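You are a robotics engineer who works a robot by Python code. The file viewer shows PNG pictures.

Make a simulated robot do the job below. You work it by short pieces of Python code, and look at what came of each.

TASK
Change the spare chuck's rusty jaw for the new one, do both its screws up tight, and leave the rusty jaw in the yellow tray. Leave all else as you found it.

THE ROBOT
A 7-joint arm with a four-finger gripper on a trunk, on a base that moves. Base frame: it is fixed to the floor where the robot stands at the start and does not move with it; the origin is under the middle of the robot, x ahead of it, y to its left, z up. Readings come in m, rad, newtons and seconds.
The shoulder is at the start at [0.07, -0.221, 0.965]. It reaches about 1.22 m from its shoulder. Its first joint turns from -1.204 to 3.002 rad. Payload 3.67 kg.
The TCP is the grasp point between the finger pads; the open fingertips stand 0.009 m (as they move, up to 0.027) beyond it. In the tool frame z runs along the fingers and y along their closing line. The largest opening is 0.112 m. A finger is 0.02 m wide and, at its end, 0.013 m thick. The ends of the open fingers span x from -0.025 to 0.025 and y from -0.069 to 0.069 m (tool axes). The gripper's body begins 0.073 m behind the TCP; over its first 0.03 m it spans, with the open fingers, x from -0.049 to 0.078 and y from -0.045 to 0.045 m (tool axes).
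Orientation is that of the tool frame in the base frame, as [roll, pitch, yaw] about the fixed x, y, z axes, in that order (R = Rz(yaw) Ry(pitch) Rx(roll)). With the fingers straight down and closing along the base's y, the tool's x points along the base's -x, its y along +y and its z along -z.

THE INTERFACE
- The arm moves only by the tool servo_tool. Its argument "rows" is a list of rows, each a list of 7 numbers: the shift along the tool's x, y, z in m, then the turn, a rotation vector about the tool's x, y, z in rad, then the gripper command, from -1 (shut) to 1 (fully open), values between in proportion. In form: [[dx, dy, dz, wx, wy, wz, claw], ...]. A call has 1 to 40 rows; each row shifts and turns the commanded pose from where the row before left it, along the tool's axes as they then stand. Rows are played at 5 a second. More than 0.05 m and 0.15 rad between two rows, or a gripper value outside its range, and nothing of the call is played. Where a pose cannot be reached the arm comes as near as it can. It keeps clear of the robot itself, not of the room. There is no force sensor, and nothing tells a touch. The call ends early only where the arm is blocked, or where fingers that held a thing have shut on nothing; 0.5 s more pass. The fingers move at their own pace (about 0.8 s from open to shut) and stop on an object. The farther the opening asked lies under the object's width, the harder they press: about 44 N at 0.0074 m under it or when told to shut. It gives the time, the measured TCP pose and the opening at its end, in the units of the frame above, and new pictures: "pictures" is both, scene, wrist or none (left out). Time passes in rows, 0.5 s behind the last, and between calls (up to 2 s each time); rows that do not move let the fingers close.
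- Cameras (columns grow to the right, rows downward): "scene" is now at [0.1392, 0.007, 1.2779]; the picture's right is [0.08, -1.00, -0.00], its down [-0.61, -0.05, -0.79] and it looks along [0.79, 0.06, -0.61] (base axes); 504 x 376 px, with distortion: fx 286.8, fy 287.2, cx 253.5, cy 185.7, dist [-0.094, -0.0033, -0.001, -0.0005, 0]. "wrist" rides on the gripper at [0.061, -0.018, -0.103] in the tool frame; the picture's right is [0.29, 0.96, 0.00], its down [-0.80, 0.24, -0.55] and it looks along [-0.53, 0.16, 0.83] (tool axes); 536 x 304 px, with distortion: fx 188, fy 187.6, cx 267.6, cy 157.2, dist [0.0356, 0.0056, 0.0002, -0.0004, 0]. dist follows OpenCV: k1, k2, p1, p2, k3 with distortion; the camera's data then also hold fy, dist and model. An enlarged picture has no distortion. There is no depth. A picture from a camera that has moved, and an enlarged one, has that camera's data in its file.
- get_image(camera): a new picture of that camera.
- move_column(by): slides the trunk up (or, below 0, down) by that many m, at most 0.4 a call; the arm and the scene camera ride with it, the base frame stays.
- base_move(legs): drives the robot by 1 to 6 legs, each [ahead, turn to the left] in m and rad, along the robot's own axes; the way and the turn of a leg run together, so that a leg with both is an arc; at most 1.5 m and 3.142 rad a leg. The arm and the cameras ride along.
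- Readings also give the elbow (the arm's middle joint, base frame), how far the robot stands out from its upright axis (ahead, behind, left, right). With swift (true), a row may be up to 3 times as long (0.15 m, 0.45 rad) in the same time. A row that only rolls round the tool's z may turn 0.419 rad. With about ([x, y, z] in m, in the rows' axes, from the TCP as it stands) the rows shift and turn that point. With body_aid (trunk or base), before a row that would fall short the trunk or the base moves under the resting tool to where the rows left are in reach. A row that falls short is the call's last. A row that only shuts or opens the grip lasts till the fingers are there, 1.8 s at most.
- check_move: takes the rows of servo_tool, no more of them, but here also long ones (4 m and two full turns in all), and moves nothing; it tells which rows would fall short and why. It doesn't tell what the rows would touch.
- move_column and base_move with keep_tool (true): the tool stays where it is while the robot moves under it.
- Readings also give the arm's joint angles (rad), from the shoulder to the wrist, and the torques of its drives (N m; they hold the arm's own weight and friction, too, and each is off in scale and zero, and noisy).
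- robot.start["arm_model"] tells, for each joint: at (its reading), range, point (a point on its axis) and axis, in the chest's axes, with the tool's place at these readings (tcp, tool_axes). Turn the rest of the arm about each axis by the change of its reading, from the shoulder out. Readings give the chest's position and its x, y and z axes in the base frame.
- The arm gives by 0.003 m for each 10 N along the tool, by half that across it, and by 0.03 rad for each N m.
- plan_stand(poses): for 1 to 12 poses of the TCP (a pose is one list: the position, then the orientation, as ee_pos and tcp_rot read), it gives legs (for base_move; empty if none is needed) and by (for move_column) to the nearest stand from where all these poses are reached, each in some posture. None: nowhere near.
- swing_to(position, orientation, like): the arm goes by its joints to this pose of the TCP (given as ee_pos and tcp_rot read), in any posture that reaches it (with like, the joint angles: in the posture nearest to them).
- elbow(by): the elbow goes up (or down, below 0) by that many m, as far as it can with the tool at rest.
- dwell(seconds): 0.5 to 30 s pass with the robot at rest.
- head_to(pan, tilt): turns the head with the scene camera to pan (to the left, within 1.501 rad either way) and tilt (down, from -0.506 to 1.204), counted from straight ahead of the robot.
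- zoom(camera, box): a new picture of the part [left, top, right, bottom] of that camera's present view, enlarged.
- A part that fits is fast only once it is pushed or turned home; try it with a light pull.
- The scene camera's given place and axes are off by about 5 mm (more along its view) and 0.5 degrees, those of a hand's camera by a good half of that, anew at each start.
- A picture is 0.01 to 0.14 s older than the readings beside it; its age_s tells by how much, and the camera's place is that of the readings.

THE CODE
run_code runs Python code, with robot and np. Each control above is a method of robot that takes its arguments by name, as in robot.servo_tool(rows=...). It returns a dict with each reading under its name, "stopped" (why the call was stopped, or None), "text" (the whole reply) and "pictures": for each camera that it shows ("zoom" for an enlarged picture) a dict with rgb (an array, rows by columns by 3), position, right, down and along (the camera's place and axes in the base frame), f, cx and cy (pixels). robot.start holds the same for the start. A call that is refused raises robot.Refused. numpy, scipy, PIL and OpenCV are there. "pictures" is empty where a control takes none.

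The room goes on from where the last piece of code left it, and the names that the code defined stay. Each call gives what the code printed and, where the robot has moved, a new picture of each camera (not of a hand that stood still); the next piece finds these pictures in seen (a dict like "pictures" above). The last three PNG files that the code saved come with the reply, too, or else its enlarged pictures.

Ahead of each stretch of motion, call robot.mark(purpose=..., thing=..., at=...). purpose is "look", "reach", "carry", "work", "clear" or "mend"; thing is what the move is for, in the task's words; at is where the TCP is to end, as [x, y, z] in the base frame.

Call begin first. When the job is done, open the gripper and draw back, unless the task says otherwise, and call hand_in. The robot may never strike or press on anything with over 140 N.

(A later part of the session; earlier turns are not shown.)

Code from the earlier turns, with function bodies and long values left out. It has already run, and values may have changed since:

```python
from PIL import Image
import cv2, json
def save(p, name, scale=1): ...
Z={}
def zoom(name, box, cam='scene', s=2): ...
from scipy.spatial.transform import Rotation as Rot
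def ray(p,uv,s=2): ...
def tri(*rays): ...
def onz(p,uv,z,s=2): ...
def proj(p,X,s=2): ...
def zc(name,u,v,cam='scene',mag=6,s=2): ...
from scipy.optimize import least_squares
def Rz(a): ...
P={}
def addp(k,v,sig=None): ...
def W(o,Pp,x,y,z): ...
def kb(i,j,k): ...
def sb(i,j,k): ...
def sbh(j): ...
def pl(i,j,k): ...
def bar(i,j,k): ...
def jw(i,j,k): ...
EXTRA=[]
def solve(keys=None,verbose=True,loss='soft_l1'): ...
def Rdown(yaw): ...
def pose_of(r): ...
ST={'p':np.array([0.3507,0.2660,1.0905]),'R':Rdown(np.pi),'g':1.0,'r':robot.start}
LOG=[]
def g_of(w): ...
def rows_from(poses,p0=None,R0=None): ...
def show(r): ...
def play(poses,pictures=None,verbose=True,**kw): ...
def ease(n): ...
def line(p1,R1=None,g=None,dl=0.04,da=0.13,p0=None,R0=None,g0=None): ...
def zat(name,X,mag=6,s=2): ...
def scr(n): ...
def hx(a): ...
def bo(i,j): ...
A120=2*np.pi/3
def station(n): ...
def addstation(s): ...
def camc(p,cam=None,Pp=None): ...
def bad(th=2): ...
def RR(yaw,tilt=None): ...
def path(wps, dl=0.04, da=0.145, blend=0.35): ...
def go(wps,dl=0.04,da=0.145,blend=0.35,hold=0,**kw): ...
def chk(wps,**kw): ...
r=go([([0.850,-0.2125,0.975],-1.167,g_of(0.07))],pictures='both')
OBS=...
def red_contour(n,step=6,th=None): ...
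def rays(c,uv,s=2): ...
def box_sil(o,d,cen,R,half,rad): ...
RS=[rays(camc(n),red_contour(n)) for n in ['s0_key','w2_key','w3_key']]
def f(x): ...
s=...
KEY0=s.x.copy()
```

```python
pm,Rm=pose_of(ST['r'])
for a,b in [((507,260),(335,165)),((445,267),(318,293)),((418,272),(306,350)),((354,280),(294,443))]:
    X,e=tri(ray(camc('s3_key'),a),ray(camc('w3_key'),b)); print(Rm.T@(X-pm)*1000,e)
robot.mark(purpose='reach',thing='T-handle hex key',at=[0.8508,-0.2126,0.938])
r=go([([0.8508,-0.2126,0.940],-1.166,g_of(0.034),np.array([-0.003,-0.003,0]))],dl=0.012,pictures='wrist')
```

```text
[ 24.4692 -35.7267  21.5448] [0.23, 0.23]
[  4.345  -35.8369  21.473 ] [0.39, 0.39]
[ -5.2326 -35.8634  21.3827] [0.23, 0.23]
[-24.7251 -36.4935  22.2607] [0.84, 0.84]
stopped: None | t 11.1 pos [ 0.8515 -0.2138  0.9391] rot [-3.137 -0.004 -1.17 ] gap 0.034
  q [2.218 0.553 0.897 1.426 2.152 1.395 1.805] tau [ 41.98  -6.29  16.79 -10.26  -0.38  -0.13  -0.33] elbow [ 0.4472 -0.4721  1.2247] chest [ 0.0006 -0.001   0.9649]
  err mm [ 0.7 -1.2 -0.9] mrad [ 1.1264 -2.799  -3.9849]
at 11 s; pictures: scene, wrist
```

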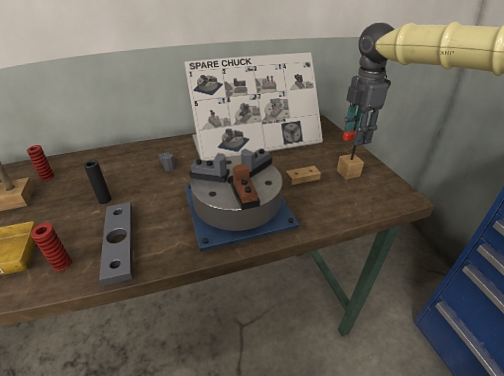

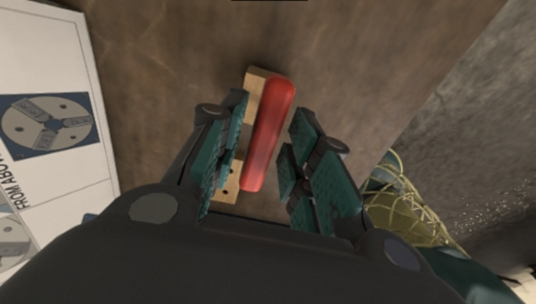

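```python
def Rc(p): return np.stack([p['right'],p['down'],p['along']],1)
for rr,p in [(robot.start,Z['w_plate']),(LOG[0][2],Z['w1_jaw']),(LOG[1][2],Z['w2_key']),(LOG[2][2],Z['w3_key']),(LOG[3][2],seen['wrist'])]:
    pm,Rm=pose_of(rr); print(Rm.T@(p['position']-pm)*1000, Rot.from_matrix(Rm.T@Rc(p)).as_rotvec()*1000)
AM=robot.start['arm_model']
def fk(q,rr=None):
    R=np.eye(3);t=np.zeros(3); pts=[];axs=[]
    for i in range(7):
        a=np.array(AM['axis'][i]);a=a/np.linalg.norm(a);c=np.array(AM['point'][i])
        pts.append(R@c+t);axs.append(R@a)
        Ri=Rot.from_rotvec(a*(q[i]-AM['at'][i])).as_matrix()
        t=t+R@(c-Ri@c);R=R@Ri
    p=R@np.array(AM['tcp'])+t; Rt=R@np.array(AM['tool_axes']).T
    J=np.array([np.r_[np.cross(a,p-c),a] for a,c in zip(axs,pts)]).T
    if rr is not None:
        C=np.array(rr['chest axes']).T; p=C@p+rr['chest position']; Rt=C@Rt
    return p,Rt,J,np.array(pts)
for _,_,rr in LOG:
    p,R,J,_=fk(rr['joint angles'],rr); pm,Rm=pose_of(rr); print((pm-p)*1000,Rot.from_matrix(Rm@R.T).as_rotvec()*1000)
print(LOG[-1][2])
```

```text
[  60.8943  -18.6993 -102.5488] [-506.7862 -375.4581 1238.8458]
[  62.1359  -19.7427 -102.2239] [-504.1375 -375.3764 1238.2288]
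[  60.6906  -18.536  -101.7556] [-503.6325 -373.1154 1239.3491]
[  61.1446  -18.8919 -103.7563] [-502.1197 -374.2836 1241.4553]
[  60.3441  -17.3359 -104.4809] [-503.592  -375.9291 1238.4331]
[-0.8852  1.8346  0.0253] [-0.1466  0.6615 -0.2988]
[-0.8191  0.8717  0.7389] [ 1.466  -0.5826 -0.6053]
[-1.4405  1.0553 -1.1396] [0.5684 1.73   1.0181]
[-0.4814  0.9807  1.5674] [ 0.2157 -2.7453  1.8438]
{'stopped': None, 'text': "clock: 11.1\nee_pos: [0.8515, -0.2138, 0.9391]\ntcp_rot: [-3.137, -0.004, -1.17]\nfinger_gap: 0.034\njoint angles: [2.218, 0.553, 0.897, 1.426, 2.152, 1.395, 1.805]\njoint torques: [41.98, -6.29, 16.79, -10.26, -0.38, -0.13, -0.33]\nelbow: [0.4472, -0.4721, 1.2247]\njoints allow a turn about the tool's z of: [1.571, -4.887]\ntrunk travel left (down, up): [-0.413, 0.427]\nrobot x, y, heading: [0.0, -0.0007, 0.0]\nstands out: [0.916, 0.28, 0.3, 0.57]\nchest position: [0.0006, -0.001, 0.9649]\nchest axes: [[1.0, 0.0, -0.0002], [0.0, 1.0, 0.0003], [0.0002, -0.0003, 1.0]]\nhead pan, tilt: [0.08, 0.658]", 'clock': 11.1, 'ee_pos': [0.8515, -0.2138, 0.9391], 'tcp_rot': [-3.137, -0.004, -1.17], 'finger_gap': 0.034, 'joint angles': [2.218, 0.553, 0.897, 1.426, 2.152, 1.395, 1.805], 'joint torques': [41.98, -6.29, 16.79, -10.26, -0.38, -0.13, -0.33], 'elbow': [0.4472, -0.4721, 1.2247], "joints allow a turn about the tool's z of": [1.571, -4.887], 'trunk travel left (down, up)': [-0.413, 0.427], 'robot x, y, heading': [0.0, -0.0007, 0.0], 'stands out': [0.916, 0.28, 0.3, 0.57], 'chest position': [0.0006, -0.001, 0.9649], 'chest axes': [[1.0, 0.0, -0.0002], [0.0, 1.0, 0.0003], [0.0002, -0.0003, 1.0]], 'head pan, tilt': [0.08, 0.658]}
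at 11 s; pictures: none, as the robot has not moved
```

```python
MS=[(robot.start,Z['w_plate']),(LOG[0][2],Z['w1_jaw']),(LOG[1][2],Z['w2_key']),(LOG[2][2],Z['w3_key']),(LOG[3][2],seen['wrist'])]
MS=[(pose_of(a),(np.array(b['position']),Rc(b))) for a,b in MS]
def mount():
    t=np.mean([Rm.T@(pc-pm) for (pm,Rm),(pc,R) in MS],0); R=Rot.from_matrix([Rm.T@R for (pm,Rm),(pc,R) in MS]).mean().as_matrix(); return t,R
MT,MR=mount(); MT=np.array([0.061,-0.0183,-0.103])
def tcp_cam(p):
    R=Rot.from_matrix(Rc(p)).as_matrix()@MR.T; return np.array(p['position'])-R@MT,R
for l,p in zip(LOG,[Z['w1_jaw'],Z['w2_key'],Z['w3_key'],seen['wrist']]):
    pc,R=tcp_cam(p); pf,Rf,_,_=fk(l[2]['joint angles'],l[2])
    print((pc-l[0])*1000,Rot.from_matrix(R@l[1].T).as_rotvec()*1000,'| vs fk',(pc-pf)*1000,Rot.from_matrix(R@Rf.T).as_rotvec()*1000)
print(tcp_cam(Z['w_plate']))
```

```text
[ 0.1972 -1.1332 -1.6494] [4.2803 1.7449 0.8157] | vs fk [-2.4881  1.0015 -0.7242] [-0.8231  0.3233  0.5237]
[-1.5658 -0.256  -1.5245] [ 2.9661  0.7996 -0.6262] | vs fk [-0.9849  1.0157 -0.5855] [ 1.0562 -2.1303 -0.2287]
[ 0.6338  0.1329 -2.2672] [ 2.1764  3.0821 -5.0238] | vs fk [-0.6067  1.0882 -0.5069] [-0.8461  0.4747 -1.0122]
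[-0.3961 -0.8802  0.5944] [ 2.1656 -3.5507 -3.5401] | vs fk [-1.5775  1.3005  3.0618] [ 1.2527 -3.5002  2.2883]
(array([0.3508, 0.266 , 1.0905]), array([[-1.    ,  0.0002,  0.    ],
       [ 0.0002,  1.    ,  0.    ],
       [-0.    ,  0.    , -1.    ]]))
at 11 s; pictures: none, as the robot has not moved
```

```python
def overlay(n,pts=(),lines=(),out=None,gain=1.0,col=(0,255,0)):
    im=np.array(Image.fromarray(Z[n]['rgb']).resize((Z[n]['rgb'].shape[1]*2,Z[n]['rgb'].shape[0]*2),Image.LANCZOS))
    if gain!=1: im=(255*(im/255.)**(1/gain)).astype(np.uint8)
    c=camc(n)
    for X in pts:
        u=proj(c,X); cv2.circle(im,(int(u[0]*16),int(u[1]*16)),3*16,col,1,cv2.LINE_AA,4)
    for Lx in lines:
        u=proj(c,np.array(Lx)); cv2.polylines(im,[(u*16).astype(np.int32)],False,col,1,cv2.LINE_AA,4)
    Image.fromarray(im).save((out or n)+'.png')
zc('w4_key',255,135,'wrist',2)
overlay('w4_key',[kb(i,j,1)(P) for i in(1,-1) for j in (1,-1)]+[sb(i,j,1)(P) for i in(1,-1) for j in (1,-1)]+[sbh(1)(P),sbh(-1)(P)])
o,d=rays(camc('w4_key'),red_contour('w4_key'))
Rk=Rz(KEY0[3])@Rot.from_rotvec([KEY0[4],KEY0[5],0]).as_matrix()
s=least_squares(lambda x:box_sil(o,d,x,Rk,KEY0[6:9],KEY0[9])*1000,KEY0[:3],x_scale=1e-3,loss='soft_l1',f_scale=0.2)
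print((s.x-KEY0[:3])*1000); pc,R=tcp_cam(Z['w4_key']); print(R.T@(s.x-pc)*1000, Rot.from_matrix(R@Rdown(-1.167).T).as_rotvec()*1000)
```

```text
[-0.8875  0.483   1.2379]
[-1.6105  0.1272 12.8254] [-0.843  -6.545  -2.5487]
at 11 s; pictures: w4_key.png
```

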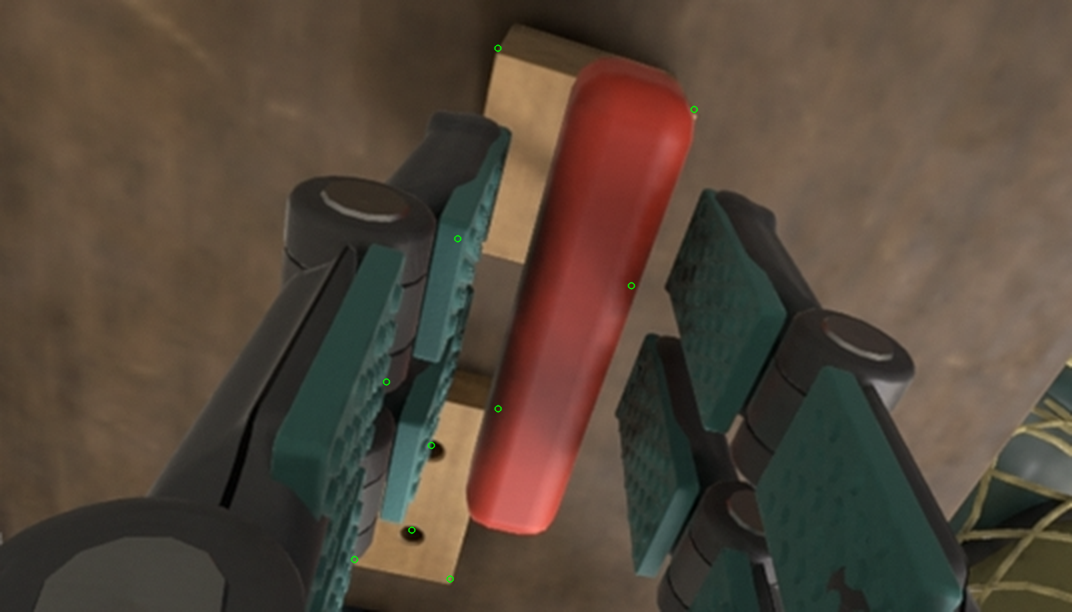

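```python
OBS+=[('w4_key',(497.5,53),kb(1,-1,1)),('w4_key',(450,584),sb(-1,1,1)),('w4_key',(412.5,535.5),sbh(1)),('w4_key',(433,451.5),sbh(-1),2),('w4_key',(696,116),kb(-1,-1,1),2)]
def addstation(s,st=0.001,sr=0.003):
    for i in range(3): addp(f'{s}_t{i}',0,st); addp(f'{s}_r{i}',0,sr)
for s_ in ['w1','w2','w3','w4']: addstation(s_)
addstation('w',0.0005,0.002)
for i in range(10): addp(f'h{i}',KEY0[i],0.1)
HC={n:red_contour(n,step=25) for n in ['s0_key','w2_key','w3_key','w4_key']}
def ex_handle(p):
    x=np.array([p[f'h{i}'] for i in range(10)]); R=Rz(x[3])@cv2.Rodrigues(np.array([x[4],x[5],0]))[0]
    return np.concatenate([box_sil(*rays(camc(n,Pp=p),c),x[:3],R,x[6:9],x[9]) for n,c in HC.items()])/0.0005
EXTRA[:]=[ex_handle]
import time;t=time.time();S=solve();bad();print(time.time()-t)
print(scr('A')(P),scr('B')(P))
def tcp_vis(n):
    c=camc(n); t=np.array([P[f'wrist_t{i}'] for i in range(3)]); r=np.array([P[f'wrist_r{i}'] for i in range(3)])
    R=Rot.from_matrix(Rc(c)).as_matrix()@(MR@cv2.Rodrigues(r)[0]).T
    return c['position']-R@(MT+MR@t),R
def dd(a,b): return np.round(np.r_[(a[0]-b[0])*1000,Rot.from_matrix(a[1]@b[1].T).as_rotvec()*1000],1)
for l,n in zip(LOG,['w1_jaw','w2_key','w3_key','w4_key']):
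    v=tcp_vis(n); print(n,'cmd',dd(v,l[:2]),'ee',dd(v,pose_of(l[2])),'cam',dd(v,tcp_cam(Z[n])),'fk',dd(v,fk(l[2]['joint angles'],l[2])))
```

```text
rms 0.5148822692440133
scene_t0 -2.57±1.43; scene_r0 10.31±1.47; scene_t1 1.31±2.21; scene_r1 -0.93±1.93; scene_t2 4.29±2.03; scene_r2 -7.32±1.50; wrist_t0 2.28±0.78; wrist_r0 2.18±1.61; wrist_t1 2.21±1.54; wrist_r1 0.17±1.65; wrist_t2 1.29±2.26; wrist_r2 1.89±2.20; zt 800.87±2.70; kb_x 851.25±0.85; kb_y -212.12±0.86; kb_a 408.65±3.28; kb_s 24.64±0.08; kb_h 48.72±0.23; sb_x 814.44±0.67; sb_y -76.05±0.63; sb_a 405.50±2.60; sb_l 44.57±0.12; sb_w 19.73±0.08; sb_h 21.10±0.18; sb_d 21.83±0.10; pl_x 676.94±0.62; pl_y 92.66±0.50; pl_a 405.49±2.52; pl_s 114.80±0.33; pl_h 9.95±0.49; j_x 582.99±0.62; j_y 52.07±0.55; j_a 407.98±2.60; j_z 915.72±2.64; j_w 15.65±0.06; j_l 55.63±0.19; j_t 24.45±0.17; bar_x 534.86±0.97; bar_y 339.90±0.89; bar_a 406.30±2.72; bar_l 109.88±0.37; bar_w 28.75±0.14; bar_h 18.13±0.55; sA_u 13.59±0.17; sB_u 39.57±0.22; sA_v 0.08±0.10; sB_v 0.02±0.10; s_h 8.24±0.19; hx_r 74.86±0.22; hx_z 885.17±2.66; bo_s 99.68±0.26; bo_z 816.16±2.69; w_t0 -0.02±0.49; w_r0 1.41±1.68; w_t1 -0.04±0.48; w_r1 0.28±1.40; w_t2 -0.13±0.48; w_r2 -0.24±1.34; w1_t0 0.00±0.74; w1_r0 -1.55±1.86; w1_t1 0.58±0.76; w1_r1 0.99±1.57; w1_t2 0.13±0.63; w1_r2 0.41±1.47; w2_t0 0.25±0.83; w2_r0 -0.82±1.87; w2_t1 -0.00±0.76; w2_r1 -0.24±1.88; w2_t2 -0.43±0.64; w2_r2 0.31±1.60; w3_t0 0.70±0.71; w3_r0 -1.01±1.89; w3_t1 0.66±0.72; w3_r1 -1.27±1.75; w3_t2 0.20±0.64; w3_r2 -0.62±1.90; w4_t0 -0.44±0.71; w4_r0 1.55±2.09; w4_t1 -0.67±0.72; w4_r1 -0.03±1.98; w4_t2 0.79±0.66; w4_r2 1.53±2.25; h0 850.88±0.81; h1 -212.04±0.84; h2 926.92±2.64; h3 -1163.74±3.08; h4 -6.04±24.65; h5 0.01±4.46; h6 41.95±0.27; h7 8.43±0.15; h8 10.53±0.23; h9 5.36±0.55
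w_key (470, 218) [ 2.7879 -0.4785]
w_plate (214, 187) [-2.7073  0.2837]
s0_screws (232, 270) [-2.5764 -0.3851]
6.834341049194336
[0.5954 0.0575 0.924 ] [0.6193 0.0678 0.924 ]
w1_jaw cmd [ 0.9 -1.1 -1.3  5.1  0.1  1. ] ee [-0.9 -0.8 -0.4  0.1 -2.   1. ] cam [ 0.7  0.   0.3  0.8 -1.7  0.2] fk [-1.8  1.  -0.4 -0.  -1.4  0.7]
w2_key cmd [-1.3 -0.4 -1.1  2.7  1.6 -1. ] ee [ 0.1 -0.  -0.9 -0.7 -0.8 -0. ] cam [ 0.2 -0.2  0.4 -0.3  0.8 -0.4] fk [-0.8  0.9 -0.2  0.8 -1.4 -0.6]
w3_key cmd [-0.3  0.4 -2.   3.8  2.7 -5.2] ee [-0.1  0.3  0.9  0.3 -1.7 -2.2] cam [-0.9  0.2  0.3  1.7 -0.4 -0.2] fk [-1.5  1.3 -0.2  0.8  0.  -1.2]
w4_key cmd [ 0.1 -0.8 -0.5  0.5 -3.9 -4.8] ee [-0.6  0.4  0.4 -0.7 -1.1 -0.8] cam [ 0.5  0.1 -1.1 -1.7 -0.4 -1.3] fk [-1.1  1.4  1.9 -0.5 -3.9  1. ]
at 11 s; pictures: none, as the robot has not moved
```

```python
pv,Rv=tcp_vis('w4_key'); H=np.array([P['h0'],P['h1'],P['h2']]); tip=np.array([P['kb_x'],P['kb_y'],0.805])
print(Rv.T@(H-pv)*1000,Rv.T@(tip-pv)*1000)
d=(H-pv); d[2]=0
r=go([(ST['p']+d,None,g_of(0.022))],verbose=False)
r=go([(ST['p'],None,-1)],hold=1,pictures='wrist')
KEYPICK=dict(p=ST['p'].copy(),yaw=ST['yaw'],tilt=ST['tilt'].copy(),ee=pose_of(r),cam=tcp_cam(r['pictures']['wrist']))
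zc('w5_key',255,135,'wrist',2)
zat('s5_key',[0.850,-0.2125,0.90],6)
```

```text
[-1.3503 -0.4265 12.5501] [ -1.7512  -0.0902 134.4659]
stopped: None | t 12.5 pos [ 0.85   -0.2135  0.9386] rot [-3.137 -0.002 -1.168] gap 0.018
  q [2.218 0.553 0.897 1.428 2.152 1.395 1.806] tau [ 41.42  -6.78  16.9  -10.69  -0.33  -0.09  -0.39] elbow [ 0.4511 -0.4692  1.2238] chest [ 0.0006 -0.0012  0.9649]
  err mm [-0.7536 -2.2776 -1.4   ] mrad [ 2.9683 -2.0121 -1.9879]
at 13 s; pictures: scene, wrist, w5_key.png, s5_key.png
```

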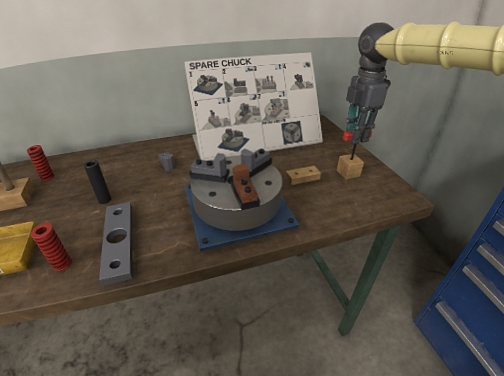

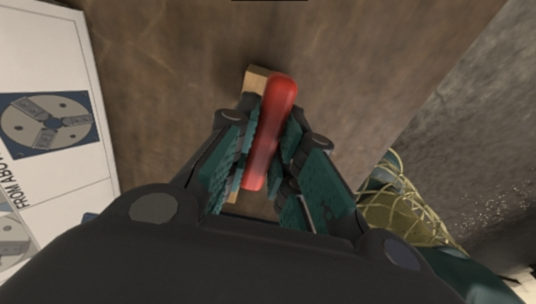

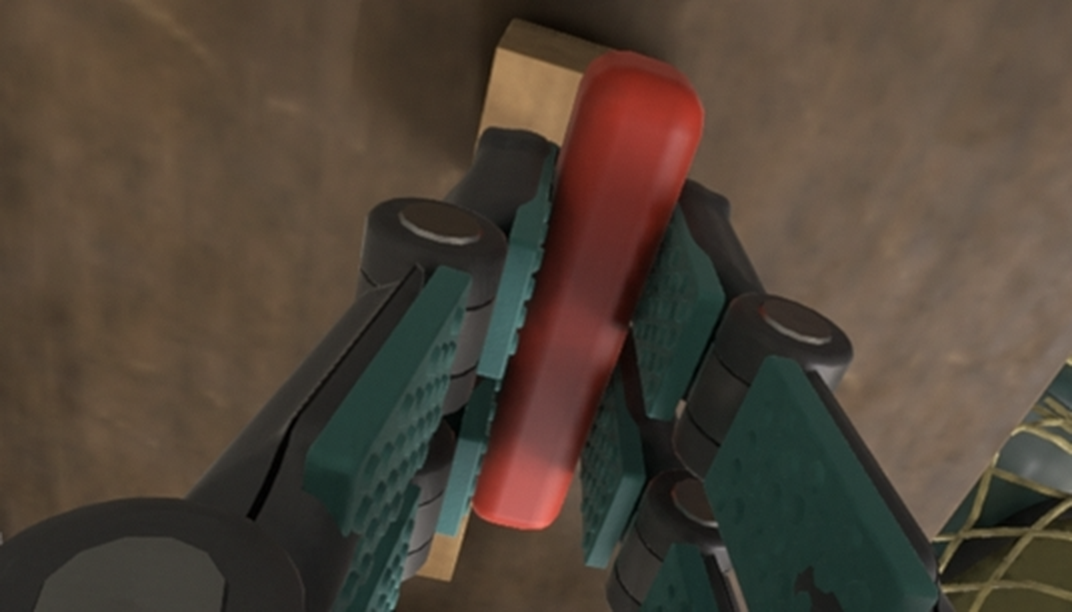

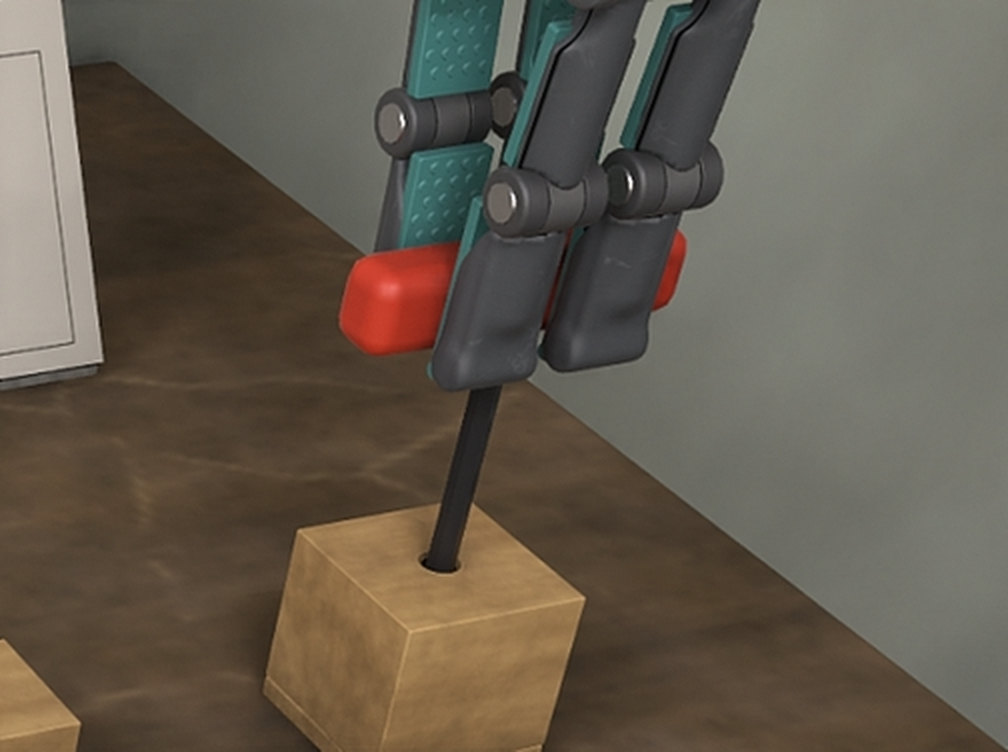

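```python
robot.mark(purpose='carry',thing='T-handle hex key',at=[0.5954,0.0575,1.065])
r=go([(ST['p']+[0,0,0.075],None,None)],dl=0.02,pictures='wrist')
ST6=r
zc('w6_key',255,135,'wrist',2)
zc('w6_tip',262,95,'wrist',6)
zat('s6_key',[0.850,-0.2125,0.935],5.5)
```

```text
stopped: None | t 14.2 pos [ 0.852  -0.2125  1.0145] rot [-3.137 -0.004 -1.168] gap 0.018
  q [2.269 0.534 0.942 1.353 2.187 1.504 1.777] tau [ 41.77  -6.7   16.16 -10.53  -0.44  -0.2   -0.3 ] elbow [ 0.4394 -0.4597  1.2486] chest [ 0.0006 -0.001   0.9647]
  err mm [ 1.2464 -1.2776 -0.5   ] mrad [ 1.1292 -2.7979 -1.9849]
at 14 s; pictures: scene, wrist, w6_key.png, w6_tip.png, s6_key.png
```

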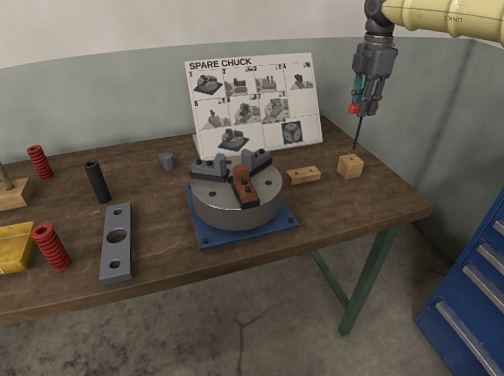

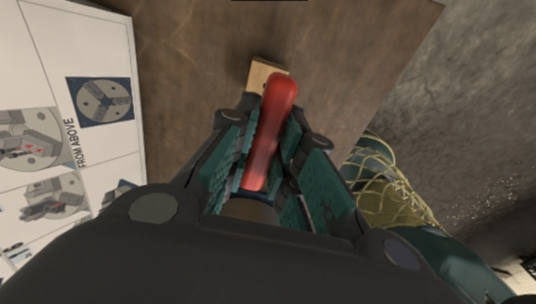

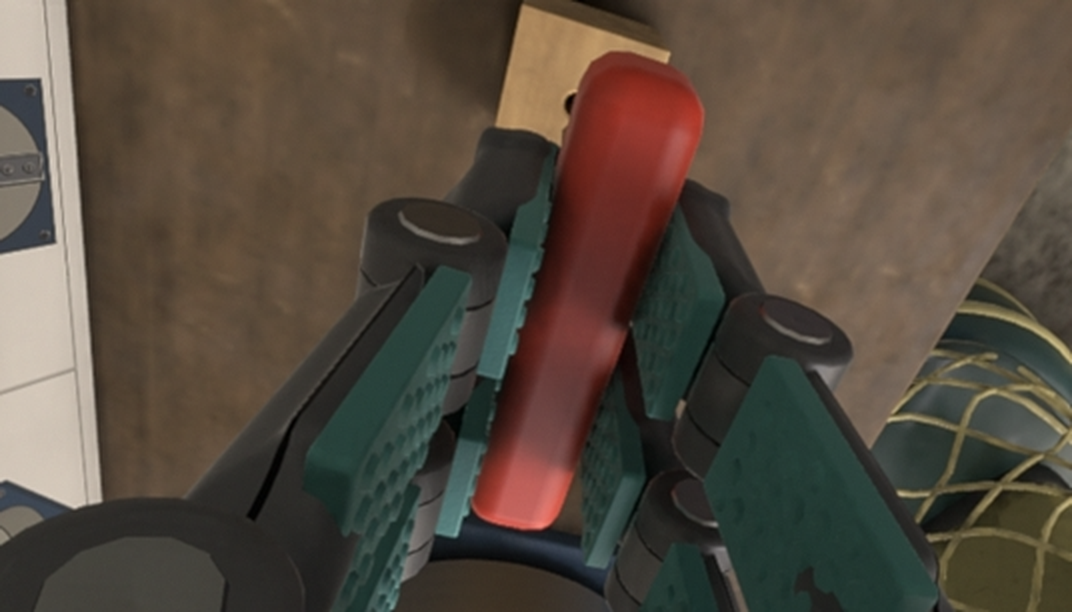

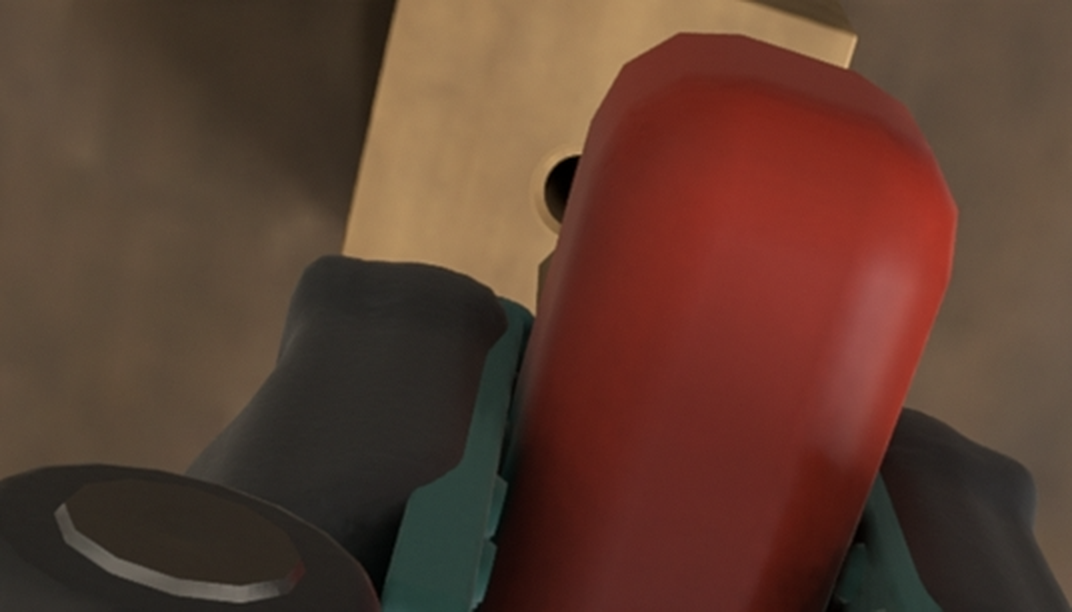

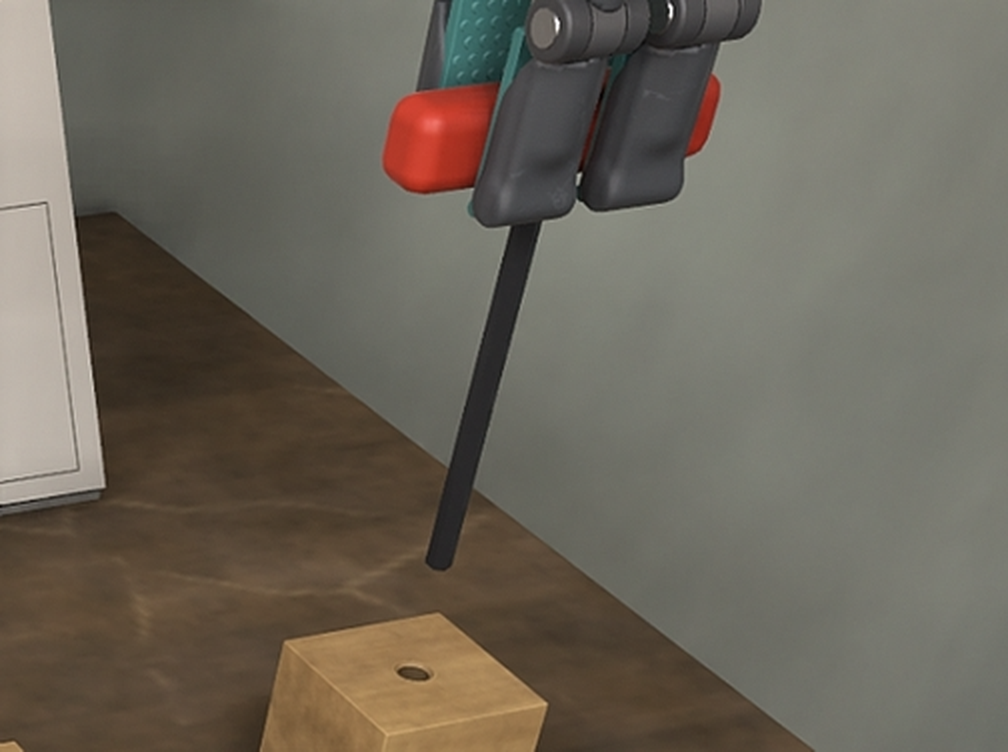

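```python
from scipy.ndimage import map_coordinates, gaussian_filter1d
from scipy.spatial import ConvexHull
def ring(r,z,n=24,a0=0): a=a0+np.arange(n)*2*np.pi/n; return np.stack([r*np.cos(a),r*np.sin(a),np.full(n,z)],1)
def hull2(uv): return uv[ConvexHull(uv).vertices]
def samp(poly,step=6):
    pts=[];ns=[]; cen=poly.mean(0)
    for a,b in zip(poly,np.roll(poly,-1,0)):
        L=np.linalg.norm(b-a); k=max(1,int(L/step)); n=np.array([(b-a)[1],-(b-a)[0]])/max(L,1e-9)
        if n@(a-cen)<0:n=-n
        for t in (np.arange(k)+.5)/k: pts.append(a+(b-a)*t);ns.append(n)
    return np.array(pts),np.array(ns)
def edges(n,pts,ns,rng=8,sign=0,minv=0.02):
    im=np.log(Z[n]['rgb'].astype(float)+15); ts=np.arange(-rng-4,rng+4.01,0.25); out=[]
    for p,nn in zip(pts,ns):
        q=(p+ts[:,None]*nn+0.5)/2-0.5
        if q.min()<0 or q[:,0].max()>im.shape[1]-1 or q[:,1].max()>im.shape[0]-1: continue
        v=np.stack([map_coordinates(im[...,k],[q[:,1],q[:,0]],order=1) for k in range(3)],1)
        g=gaussian_filter1d(v,4,axis=0,order=1)*4
        m=np.linalg.norm(g,axis=1)
        if sign: m=m*(np.sign(g.sum(1))==sign)
        m[np.abs(ts)>rng]=0; i=m.argmax()
        if m[i]>minv and abs(ts[i])<rng-0.3:
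            # half-way point in linear intensity
            lin=np.exp(v); a=lin[max(i-14,0)];b=lin[min(i+14,len(ts)-1)]; w=(lin-a)@(b-a)/((b-a)@(b-a)+1e-9)
            j=np.arange(max(i-10,0),min(i+10,len(ts))); k=j[np.abs(w[j]-0.5).argmin()]
            out.append(p+ts[k]*nn)
    return np.array(out)
def pdist(poly,E):
    a=poly;b=np.roll(poly,-1,0);n=np.stack([(b-a)[:,1],-(b-a)[:,0]],1);n/=np.linalg.norm(n,axis=1,keepdims=True)+1e-12
    n*=np.sign(((a-poly.mean(0))*n).sum(1))[:,None]
    return (E@n.T-(a*n).sum(1)).max(1)
def view(n,polys=(),E=(),out=None,gain=1.0,crop=None,up=1):
    im=np.array(Image.fromarray(Z[n]['rgb']).resize((Z[n]['rgb'].shape[1]*2*up,Z[n]['rgb'].shape[0]*2*up),Image.LANCZOS))
    if gain!=1: im=(255*(im/255.)**(1/gain)).astype(np.uint8)
    T=lambda u:(((np.asarray(u)+.5)*up-.5)*16).astype(np.int32)
    for p in polys: cv2.polylines(im,[T(p)],True,(0,255,0),1,cv2.LINE_AA,4)
    for e in E: cv2.circle(im,tuple(map(int,T(e))),16,(255,255,0),-1,cv2.LINE_AA,4)
    if crop is not None:
        c=[max(0,int(v*up)) for v in crop]; im=im[c[1]:c[3],c[0]:c[2]]
    Image.fromarray(im).save((out or n)+'.png'); return im
def topview(n,cen,half=0.009,N=400,gain=1.8,yaw=0):
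    g=(np.arange(N)+.5)/N*2*half-half; X,Y=np.meshgrid(g,-g)
    Pw=np.stack([X,Y,0*X],-1).reshape(-1,3)@Rz(yaw).T+cen
    uv=proj(camc(n),Pw,1).reshape(N,N,2).astype(np.float32)
    im=cv2.remap(Z[n]['rgb'],uv[...,0],uv[...,1],cv2.INTER_CUBIC)
    return np.clip(im.astype(float)*gain,0,255).astype(np.uint8)
def drawhex(im,r,a,half=0.009,col=(0,255,0),n=6,dots=True):
    N=im.shape[0]; q=ring(r,0,n,a); u=np.stack([(q[:,0]+half)/2/half*N-.5,(half-q[:,1])/2/half*N-.5],1)
    for e in u: cv2.circle(im,tuple(map(int,e*16)),24,col,-1,cv2.LINE_AA,4)
    return im
ims=[[drawhex(drawhex(topview(n,scr(s_)(P),gain=2.5),0.0037,P['j_a']),0.0065,0,n=24) for s_ in 'AB'] for n in ['w1_screws','s0_screws']]
Image.fromarray(np.vstack([np.hstack(a) for a in ims])).save('top.png')
zat('s6_tip',[0.851,-0.2125,0.885],16); view('s6_tip',gain=1.8)
```

```text
at 14 s; pictures: top.png, s6_tip.png
```

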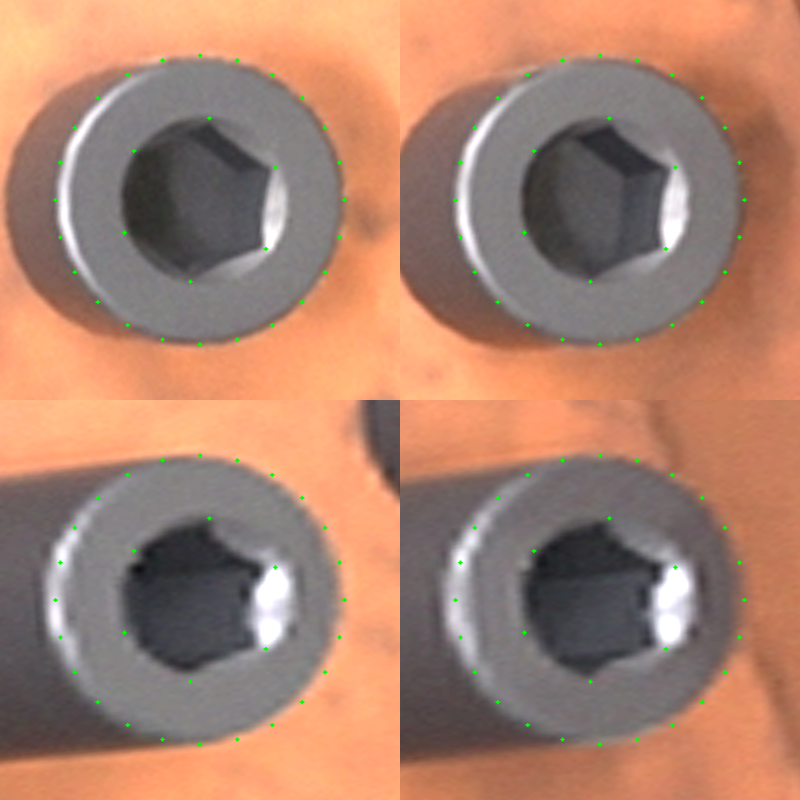

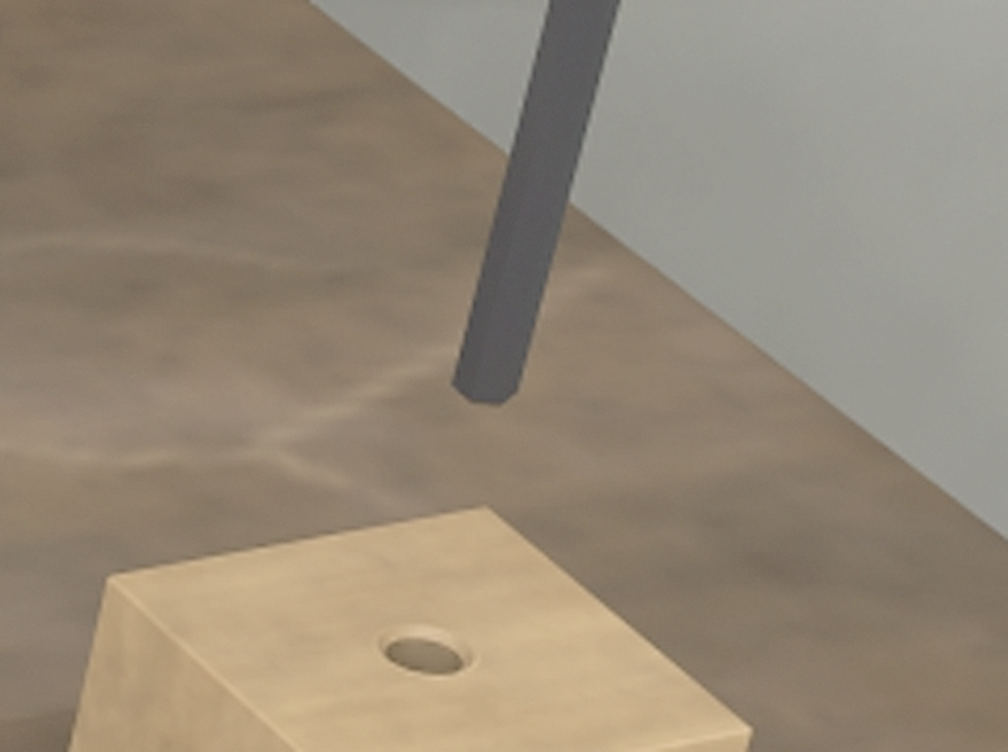

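```python
def rv(v): return cv2.Rodrigues(np.asarray(v,float))[0]
def lg(R): return Rot.from_matrix(R).as_rotvec()
def wmount(p=None):
    p=p or P
    t=np.array([p[f'wrist_t{i}'] for i in range(3)]); r=np.array([p[f'wrist_r{i}'] for i in range(3)])
    return MT+MR@t, MR@rv(r)
def wcam(n,pt,Rt,p=None):
    t,R=wmount(p); q=dict(Z[n]); q['position']=pt+Rt@t; q['right'],q['down'],q['along']=(Rt@R).T; return q
def reading(r=None):
    r=r or ST['r']; a=pose_of(r); pw=r['pictures'].get('wrist') or robot.get_image(camera='wrist')['pictures']['wrist']; b=tcp_cam(pw)
    return (a[0]+b[0])/2, Rot.from_matrix([a[1],b[1]]).mean().as_matrix()
HH=np.array([P['h6'],P['h7'],P['h8']]); HR=P['h9']
def keyverts(pk,Rk,L,rad,z0=0.0): return np.r_[ring(rad,z0,6,np.pi/2),ring(rad,L,6,np.pi/2)]@Rk.T+pk
pt,Rt=reading(ST6)
c6w=red_contour('w6_key',10); c6w=c6w[((c6w[:,1]<140)&~((c6w[:,0]<580)&(c6w[:,1]>85)))|(c6w[:,1]>500)|((c6w[:,0]>660)&(c6w[:,1]<200))]
c6s=red_contour('s6_key',6); c6s=c6s[c6s[:,0]<468]
poly=np.array([(549,2),(452,385),(470,403),(504,404),(518,390),(620,2)],float)
E6=edges('s6_tip',*samp(poly,8),sign=1); E6=E6[E6[:,1]>10]
poly=np.array([(510,228),(426,560),(434,569),(446,570),(452,563),(540,228)],float)
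E6b=edges('s6_key',*samp(poly,10),sign=1); E6b=E6b[(E6b[:,1]>240)&(E6b[:,1]<450)]
def f(x):
    p=pt+x[:3];R=rv(x[3:6])@Rt; pk=p+R@x[6:9]; Rk=R@rv(x[9:12]); L,rad=x[12:14]
    w=wcam('w6_key',p,R); wt=wcam('w6_tip',p,R); V=keyverts(pk,Rk,L,rad)
    return np.r_[x[:3]/0.0006,x[3:6]/0.001,x[9:12]/0.05,
      box_sil(*rays(w,c6w),pk,Rk,HH,HR)/0.0004, box_sil(*rays(camc('s6_key'),c6s),pk,Rk,HH,HR)/0.0008,
      pdist(hull2(proj(camc('s6_tip'),V)),E6)/3, pdist(hull2(proj(camc('s6_key'),V)),E6b)/1.5,
      (proj(wt,pk+Rk@[0,-rad,L])-[539,264])/1.5,
      (proj(w,kb(1,-1,1)(P))-[523,4])/1.5,(proj(wt,kb(-1,-1,1)(P))-[857,36])/3,(L-(P['h2']-P['zt']-0.004))/0.001]
s=least_squares(f,np.r_[np.zeros(6),0,0,0.012,0,0,0,0.122,0.0034],x_scale=1e-3,loss='soft_l1',f_scale=1.5)
x=s.x; print(x*1000,'\n',np.sqrt(np.diag(np.linalg.inv(s.jac.T@s.jac)))*1000,np.sqrt(np.mean(s.fun**2)))
KH=x[6:14].copy(); print('tip in tool',(KH[:3]+rv(KH[3:6])@[0,0,KH[6]])*1000)
```

```text
[ -1.6398   0.4114   0.0586   0.3429   0.2719   0.0812   0.075   -0.1169  11.747    4.5957  -1.2892   5.3798 120.4789   3.4716] 
 [0.2981 0.1542 0.3275 0.8975 0.9994 0.9957 0.1329 0.1272 0.2571 1.3506 1.2482 3.5696 0.2355 0.0276] 0.8690043958252668
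tip in tool [ -0.0789  -0.671  132.2246]
at 14 s; pictures: none, as the robot has not moved
```

```python
SA,SB=scr('A')(P),scr('B')(P)
def tipT(): return KH[:3]+rv(KH[3:6])@[0,0,KH[6]]
Y0=P['j_a']-np.pi/2
tgt=SB+[0,0,0.006]-Rdown(Y0)@tipT()
robot.mark(purpose='carry',thing='hex key to the inner screw of the rusty jaw',at=list(map(float,tgt)))
wps=[([0.80,-0.16,1.09],None,None),(tgt+[0,-0.005,0.035],Y0+0.005,None,np.array([-0.002,0,0])),(tgt,None,None)]
chk(wps)
r=go(wps,dl=0.035,blend=0.5,pictures='wrist')
print(dd(reading(),(ST['p'],ST['R'])))
zc('w7_key',255,120,'wrist',2)
zc('w7_tip',262,90,'wrist',5)
zat('s7_tip',SB+[0,0,0.004],12)
```

```text
13 every row is in reach
stopped: None | t 17.4 pos [0.6195 0.0671 1.0599] rot [ 3.141 -0.003 -1.162] gap 0.018
  q [2.478 0.312 1.089 1.752 2.403 1.37  2.292] tau [ 31.91   5.47  14.07 -13.92  -0.35  -0.05  -0.39] elbow [ 0.3937 -0.3492  1.3537] chest [ 0.0006 -0.001   0.9651]
  err mm [ 0.7878 -0.3538 -2.285 ] mrad [-0.987  -0.6591 -4.1868]
[ 0.7  0.1 -1.7 -1.5 -0.2 -3.9]
at 17 s; pictures: scene, wrist, w7_key.png, w7_tip.png, s7_tip.png
```

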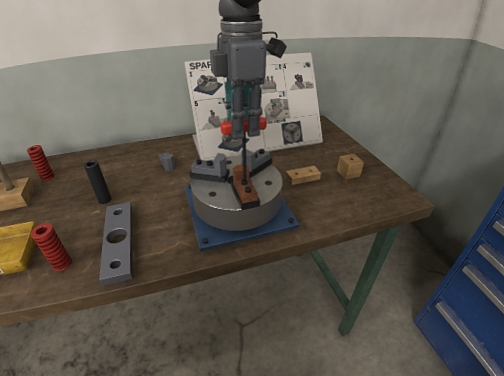

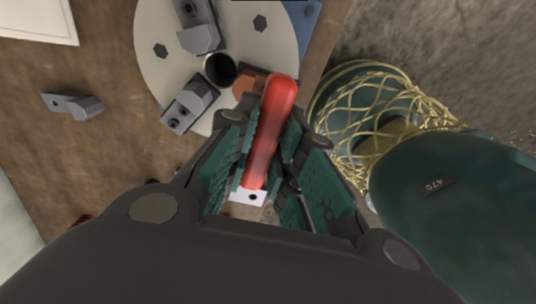

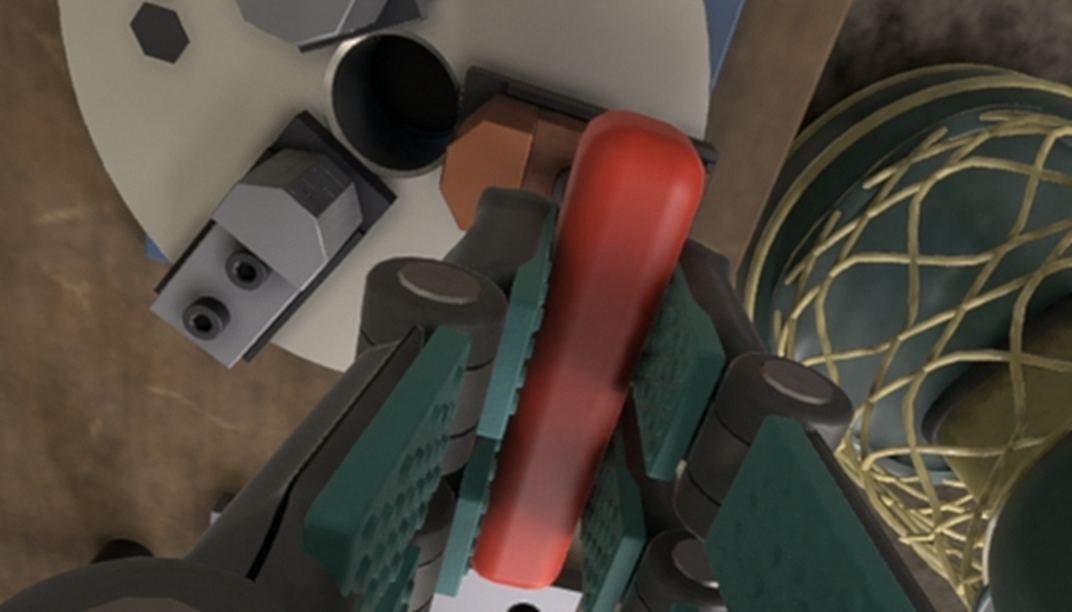

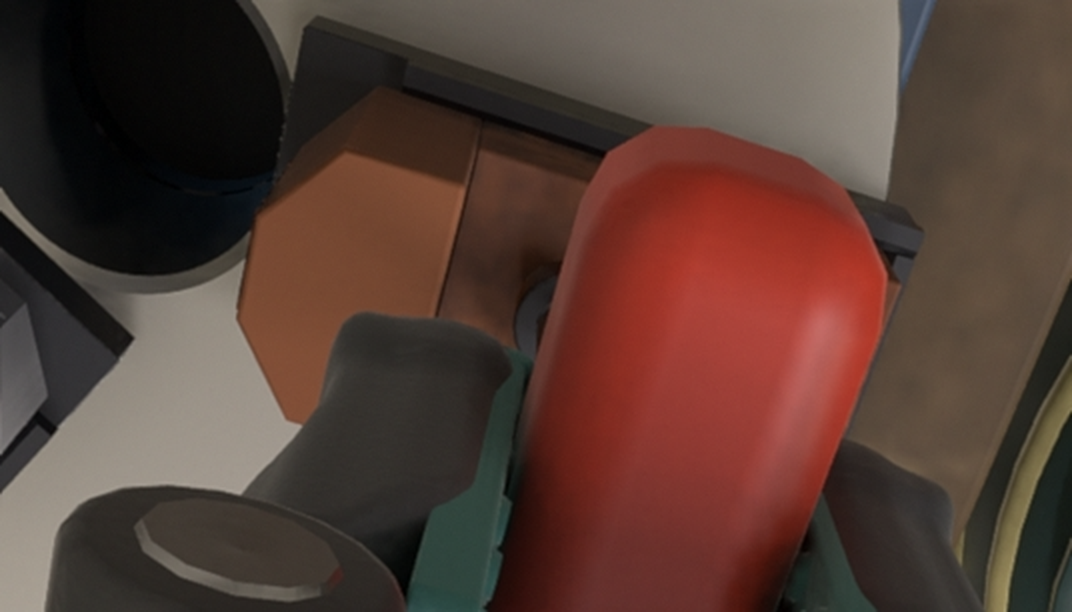

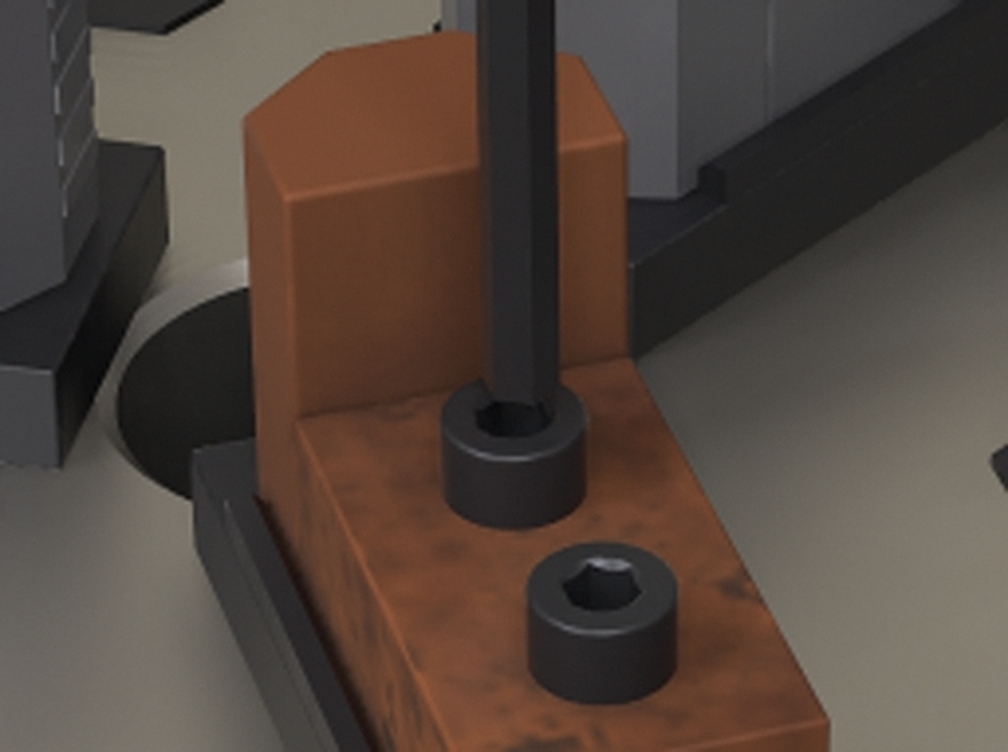

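```python
print(r["joints allow a turn about the tool's z of"])
zc('w7_newjaw',73,106,'wrist',6)
zat('w7_hx0',hx(0)(P),6); zat('w7_hx2',hx(-A120)(P),4)
zc('w7_tip2',262,93,'wrist',16)
zat('s7_tip2',SB+[0,0,0.002],28)
zat('s7_key',SB+[0,0,0.07],4)
a=view('w7_tip2',gain=1.6); b=view('s7_tip2',gain=1.6)
Image.fromarray(np.hstack([a[:612,200:900],b[70:682,150:850]])).save('a.png')
view('w7_hx2');view('w7_newjaw');
```

```text
[1.047, -5.585]
at 17 s; pictures: a.png, w7_hx2.png, w7_newjaw.png
```

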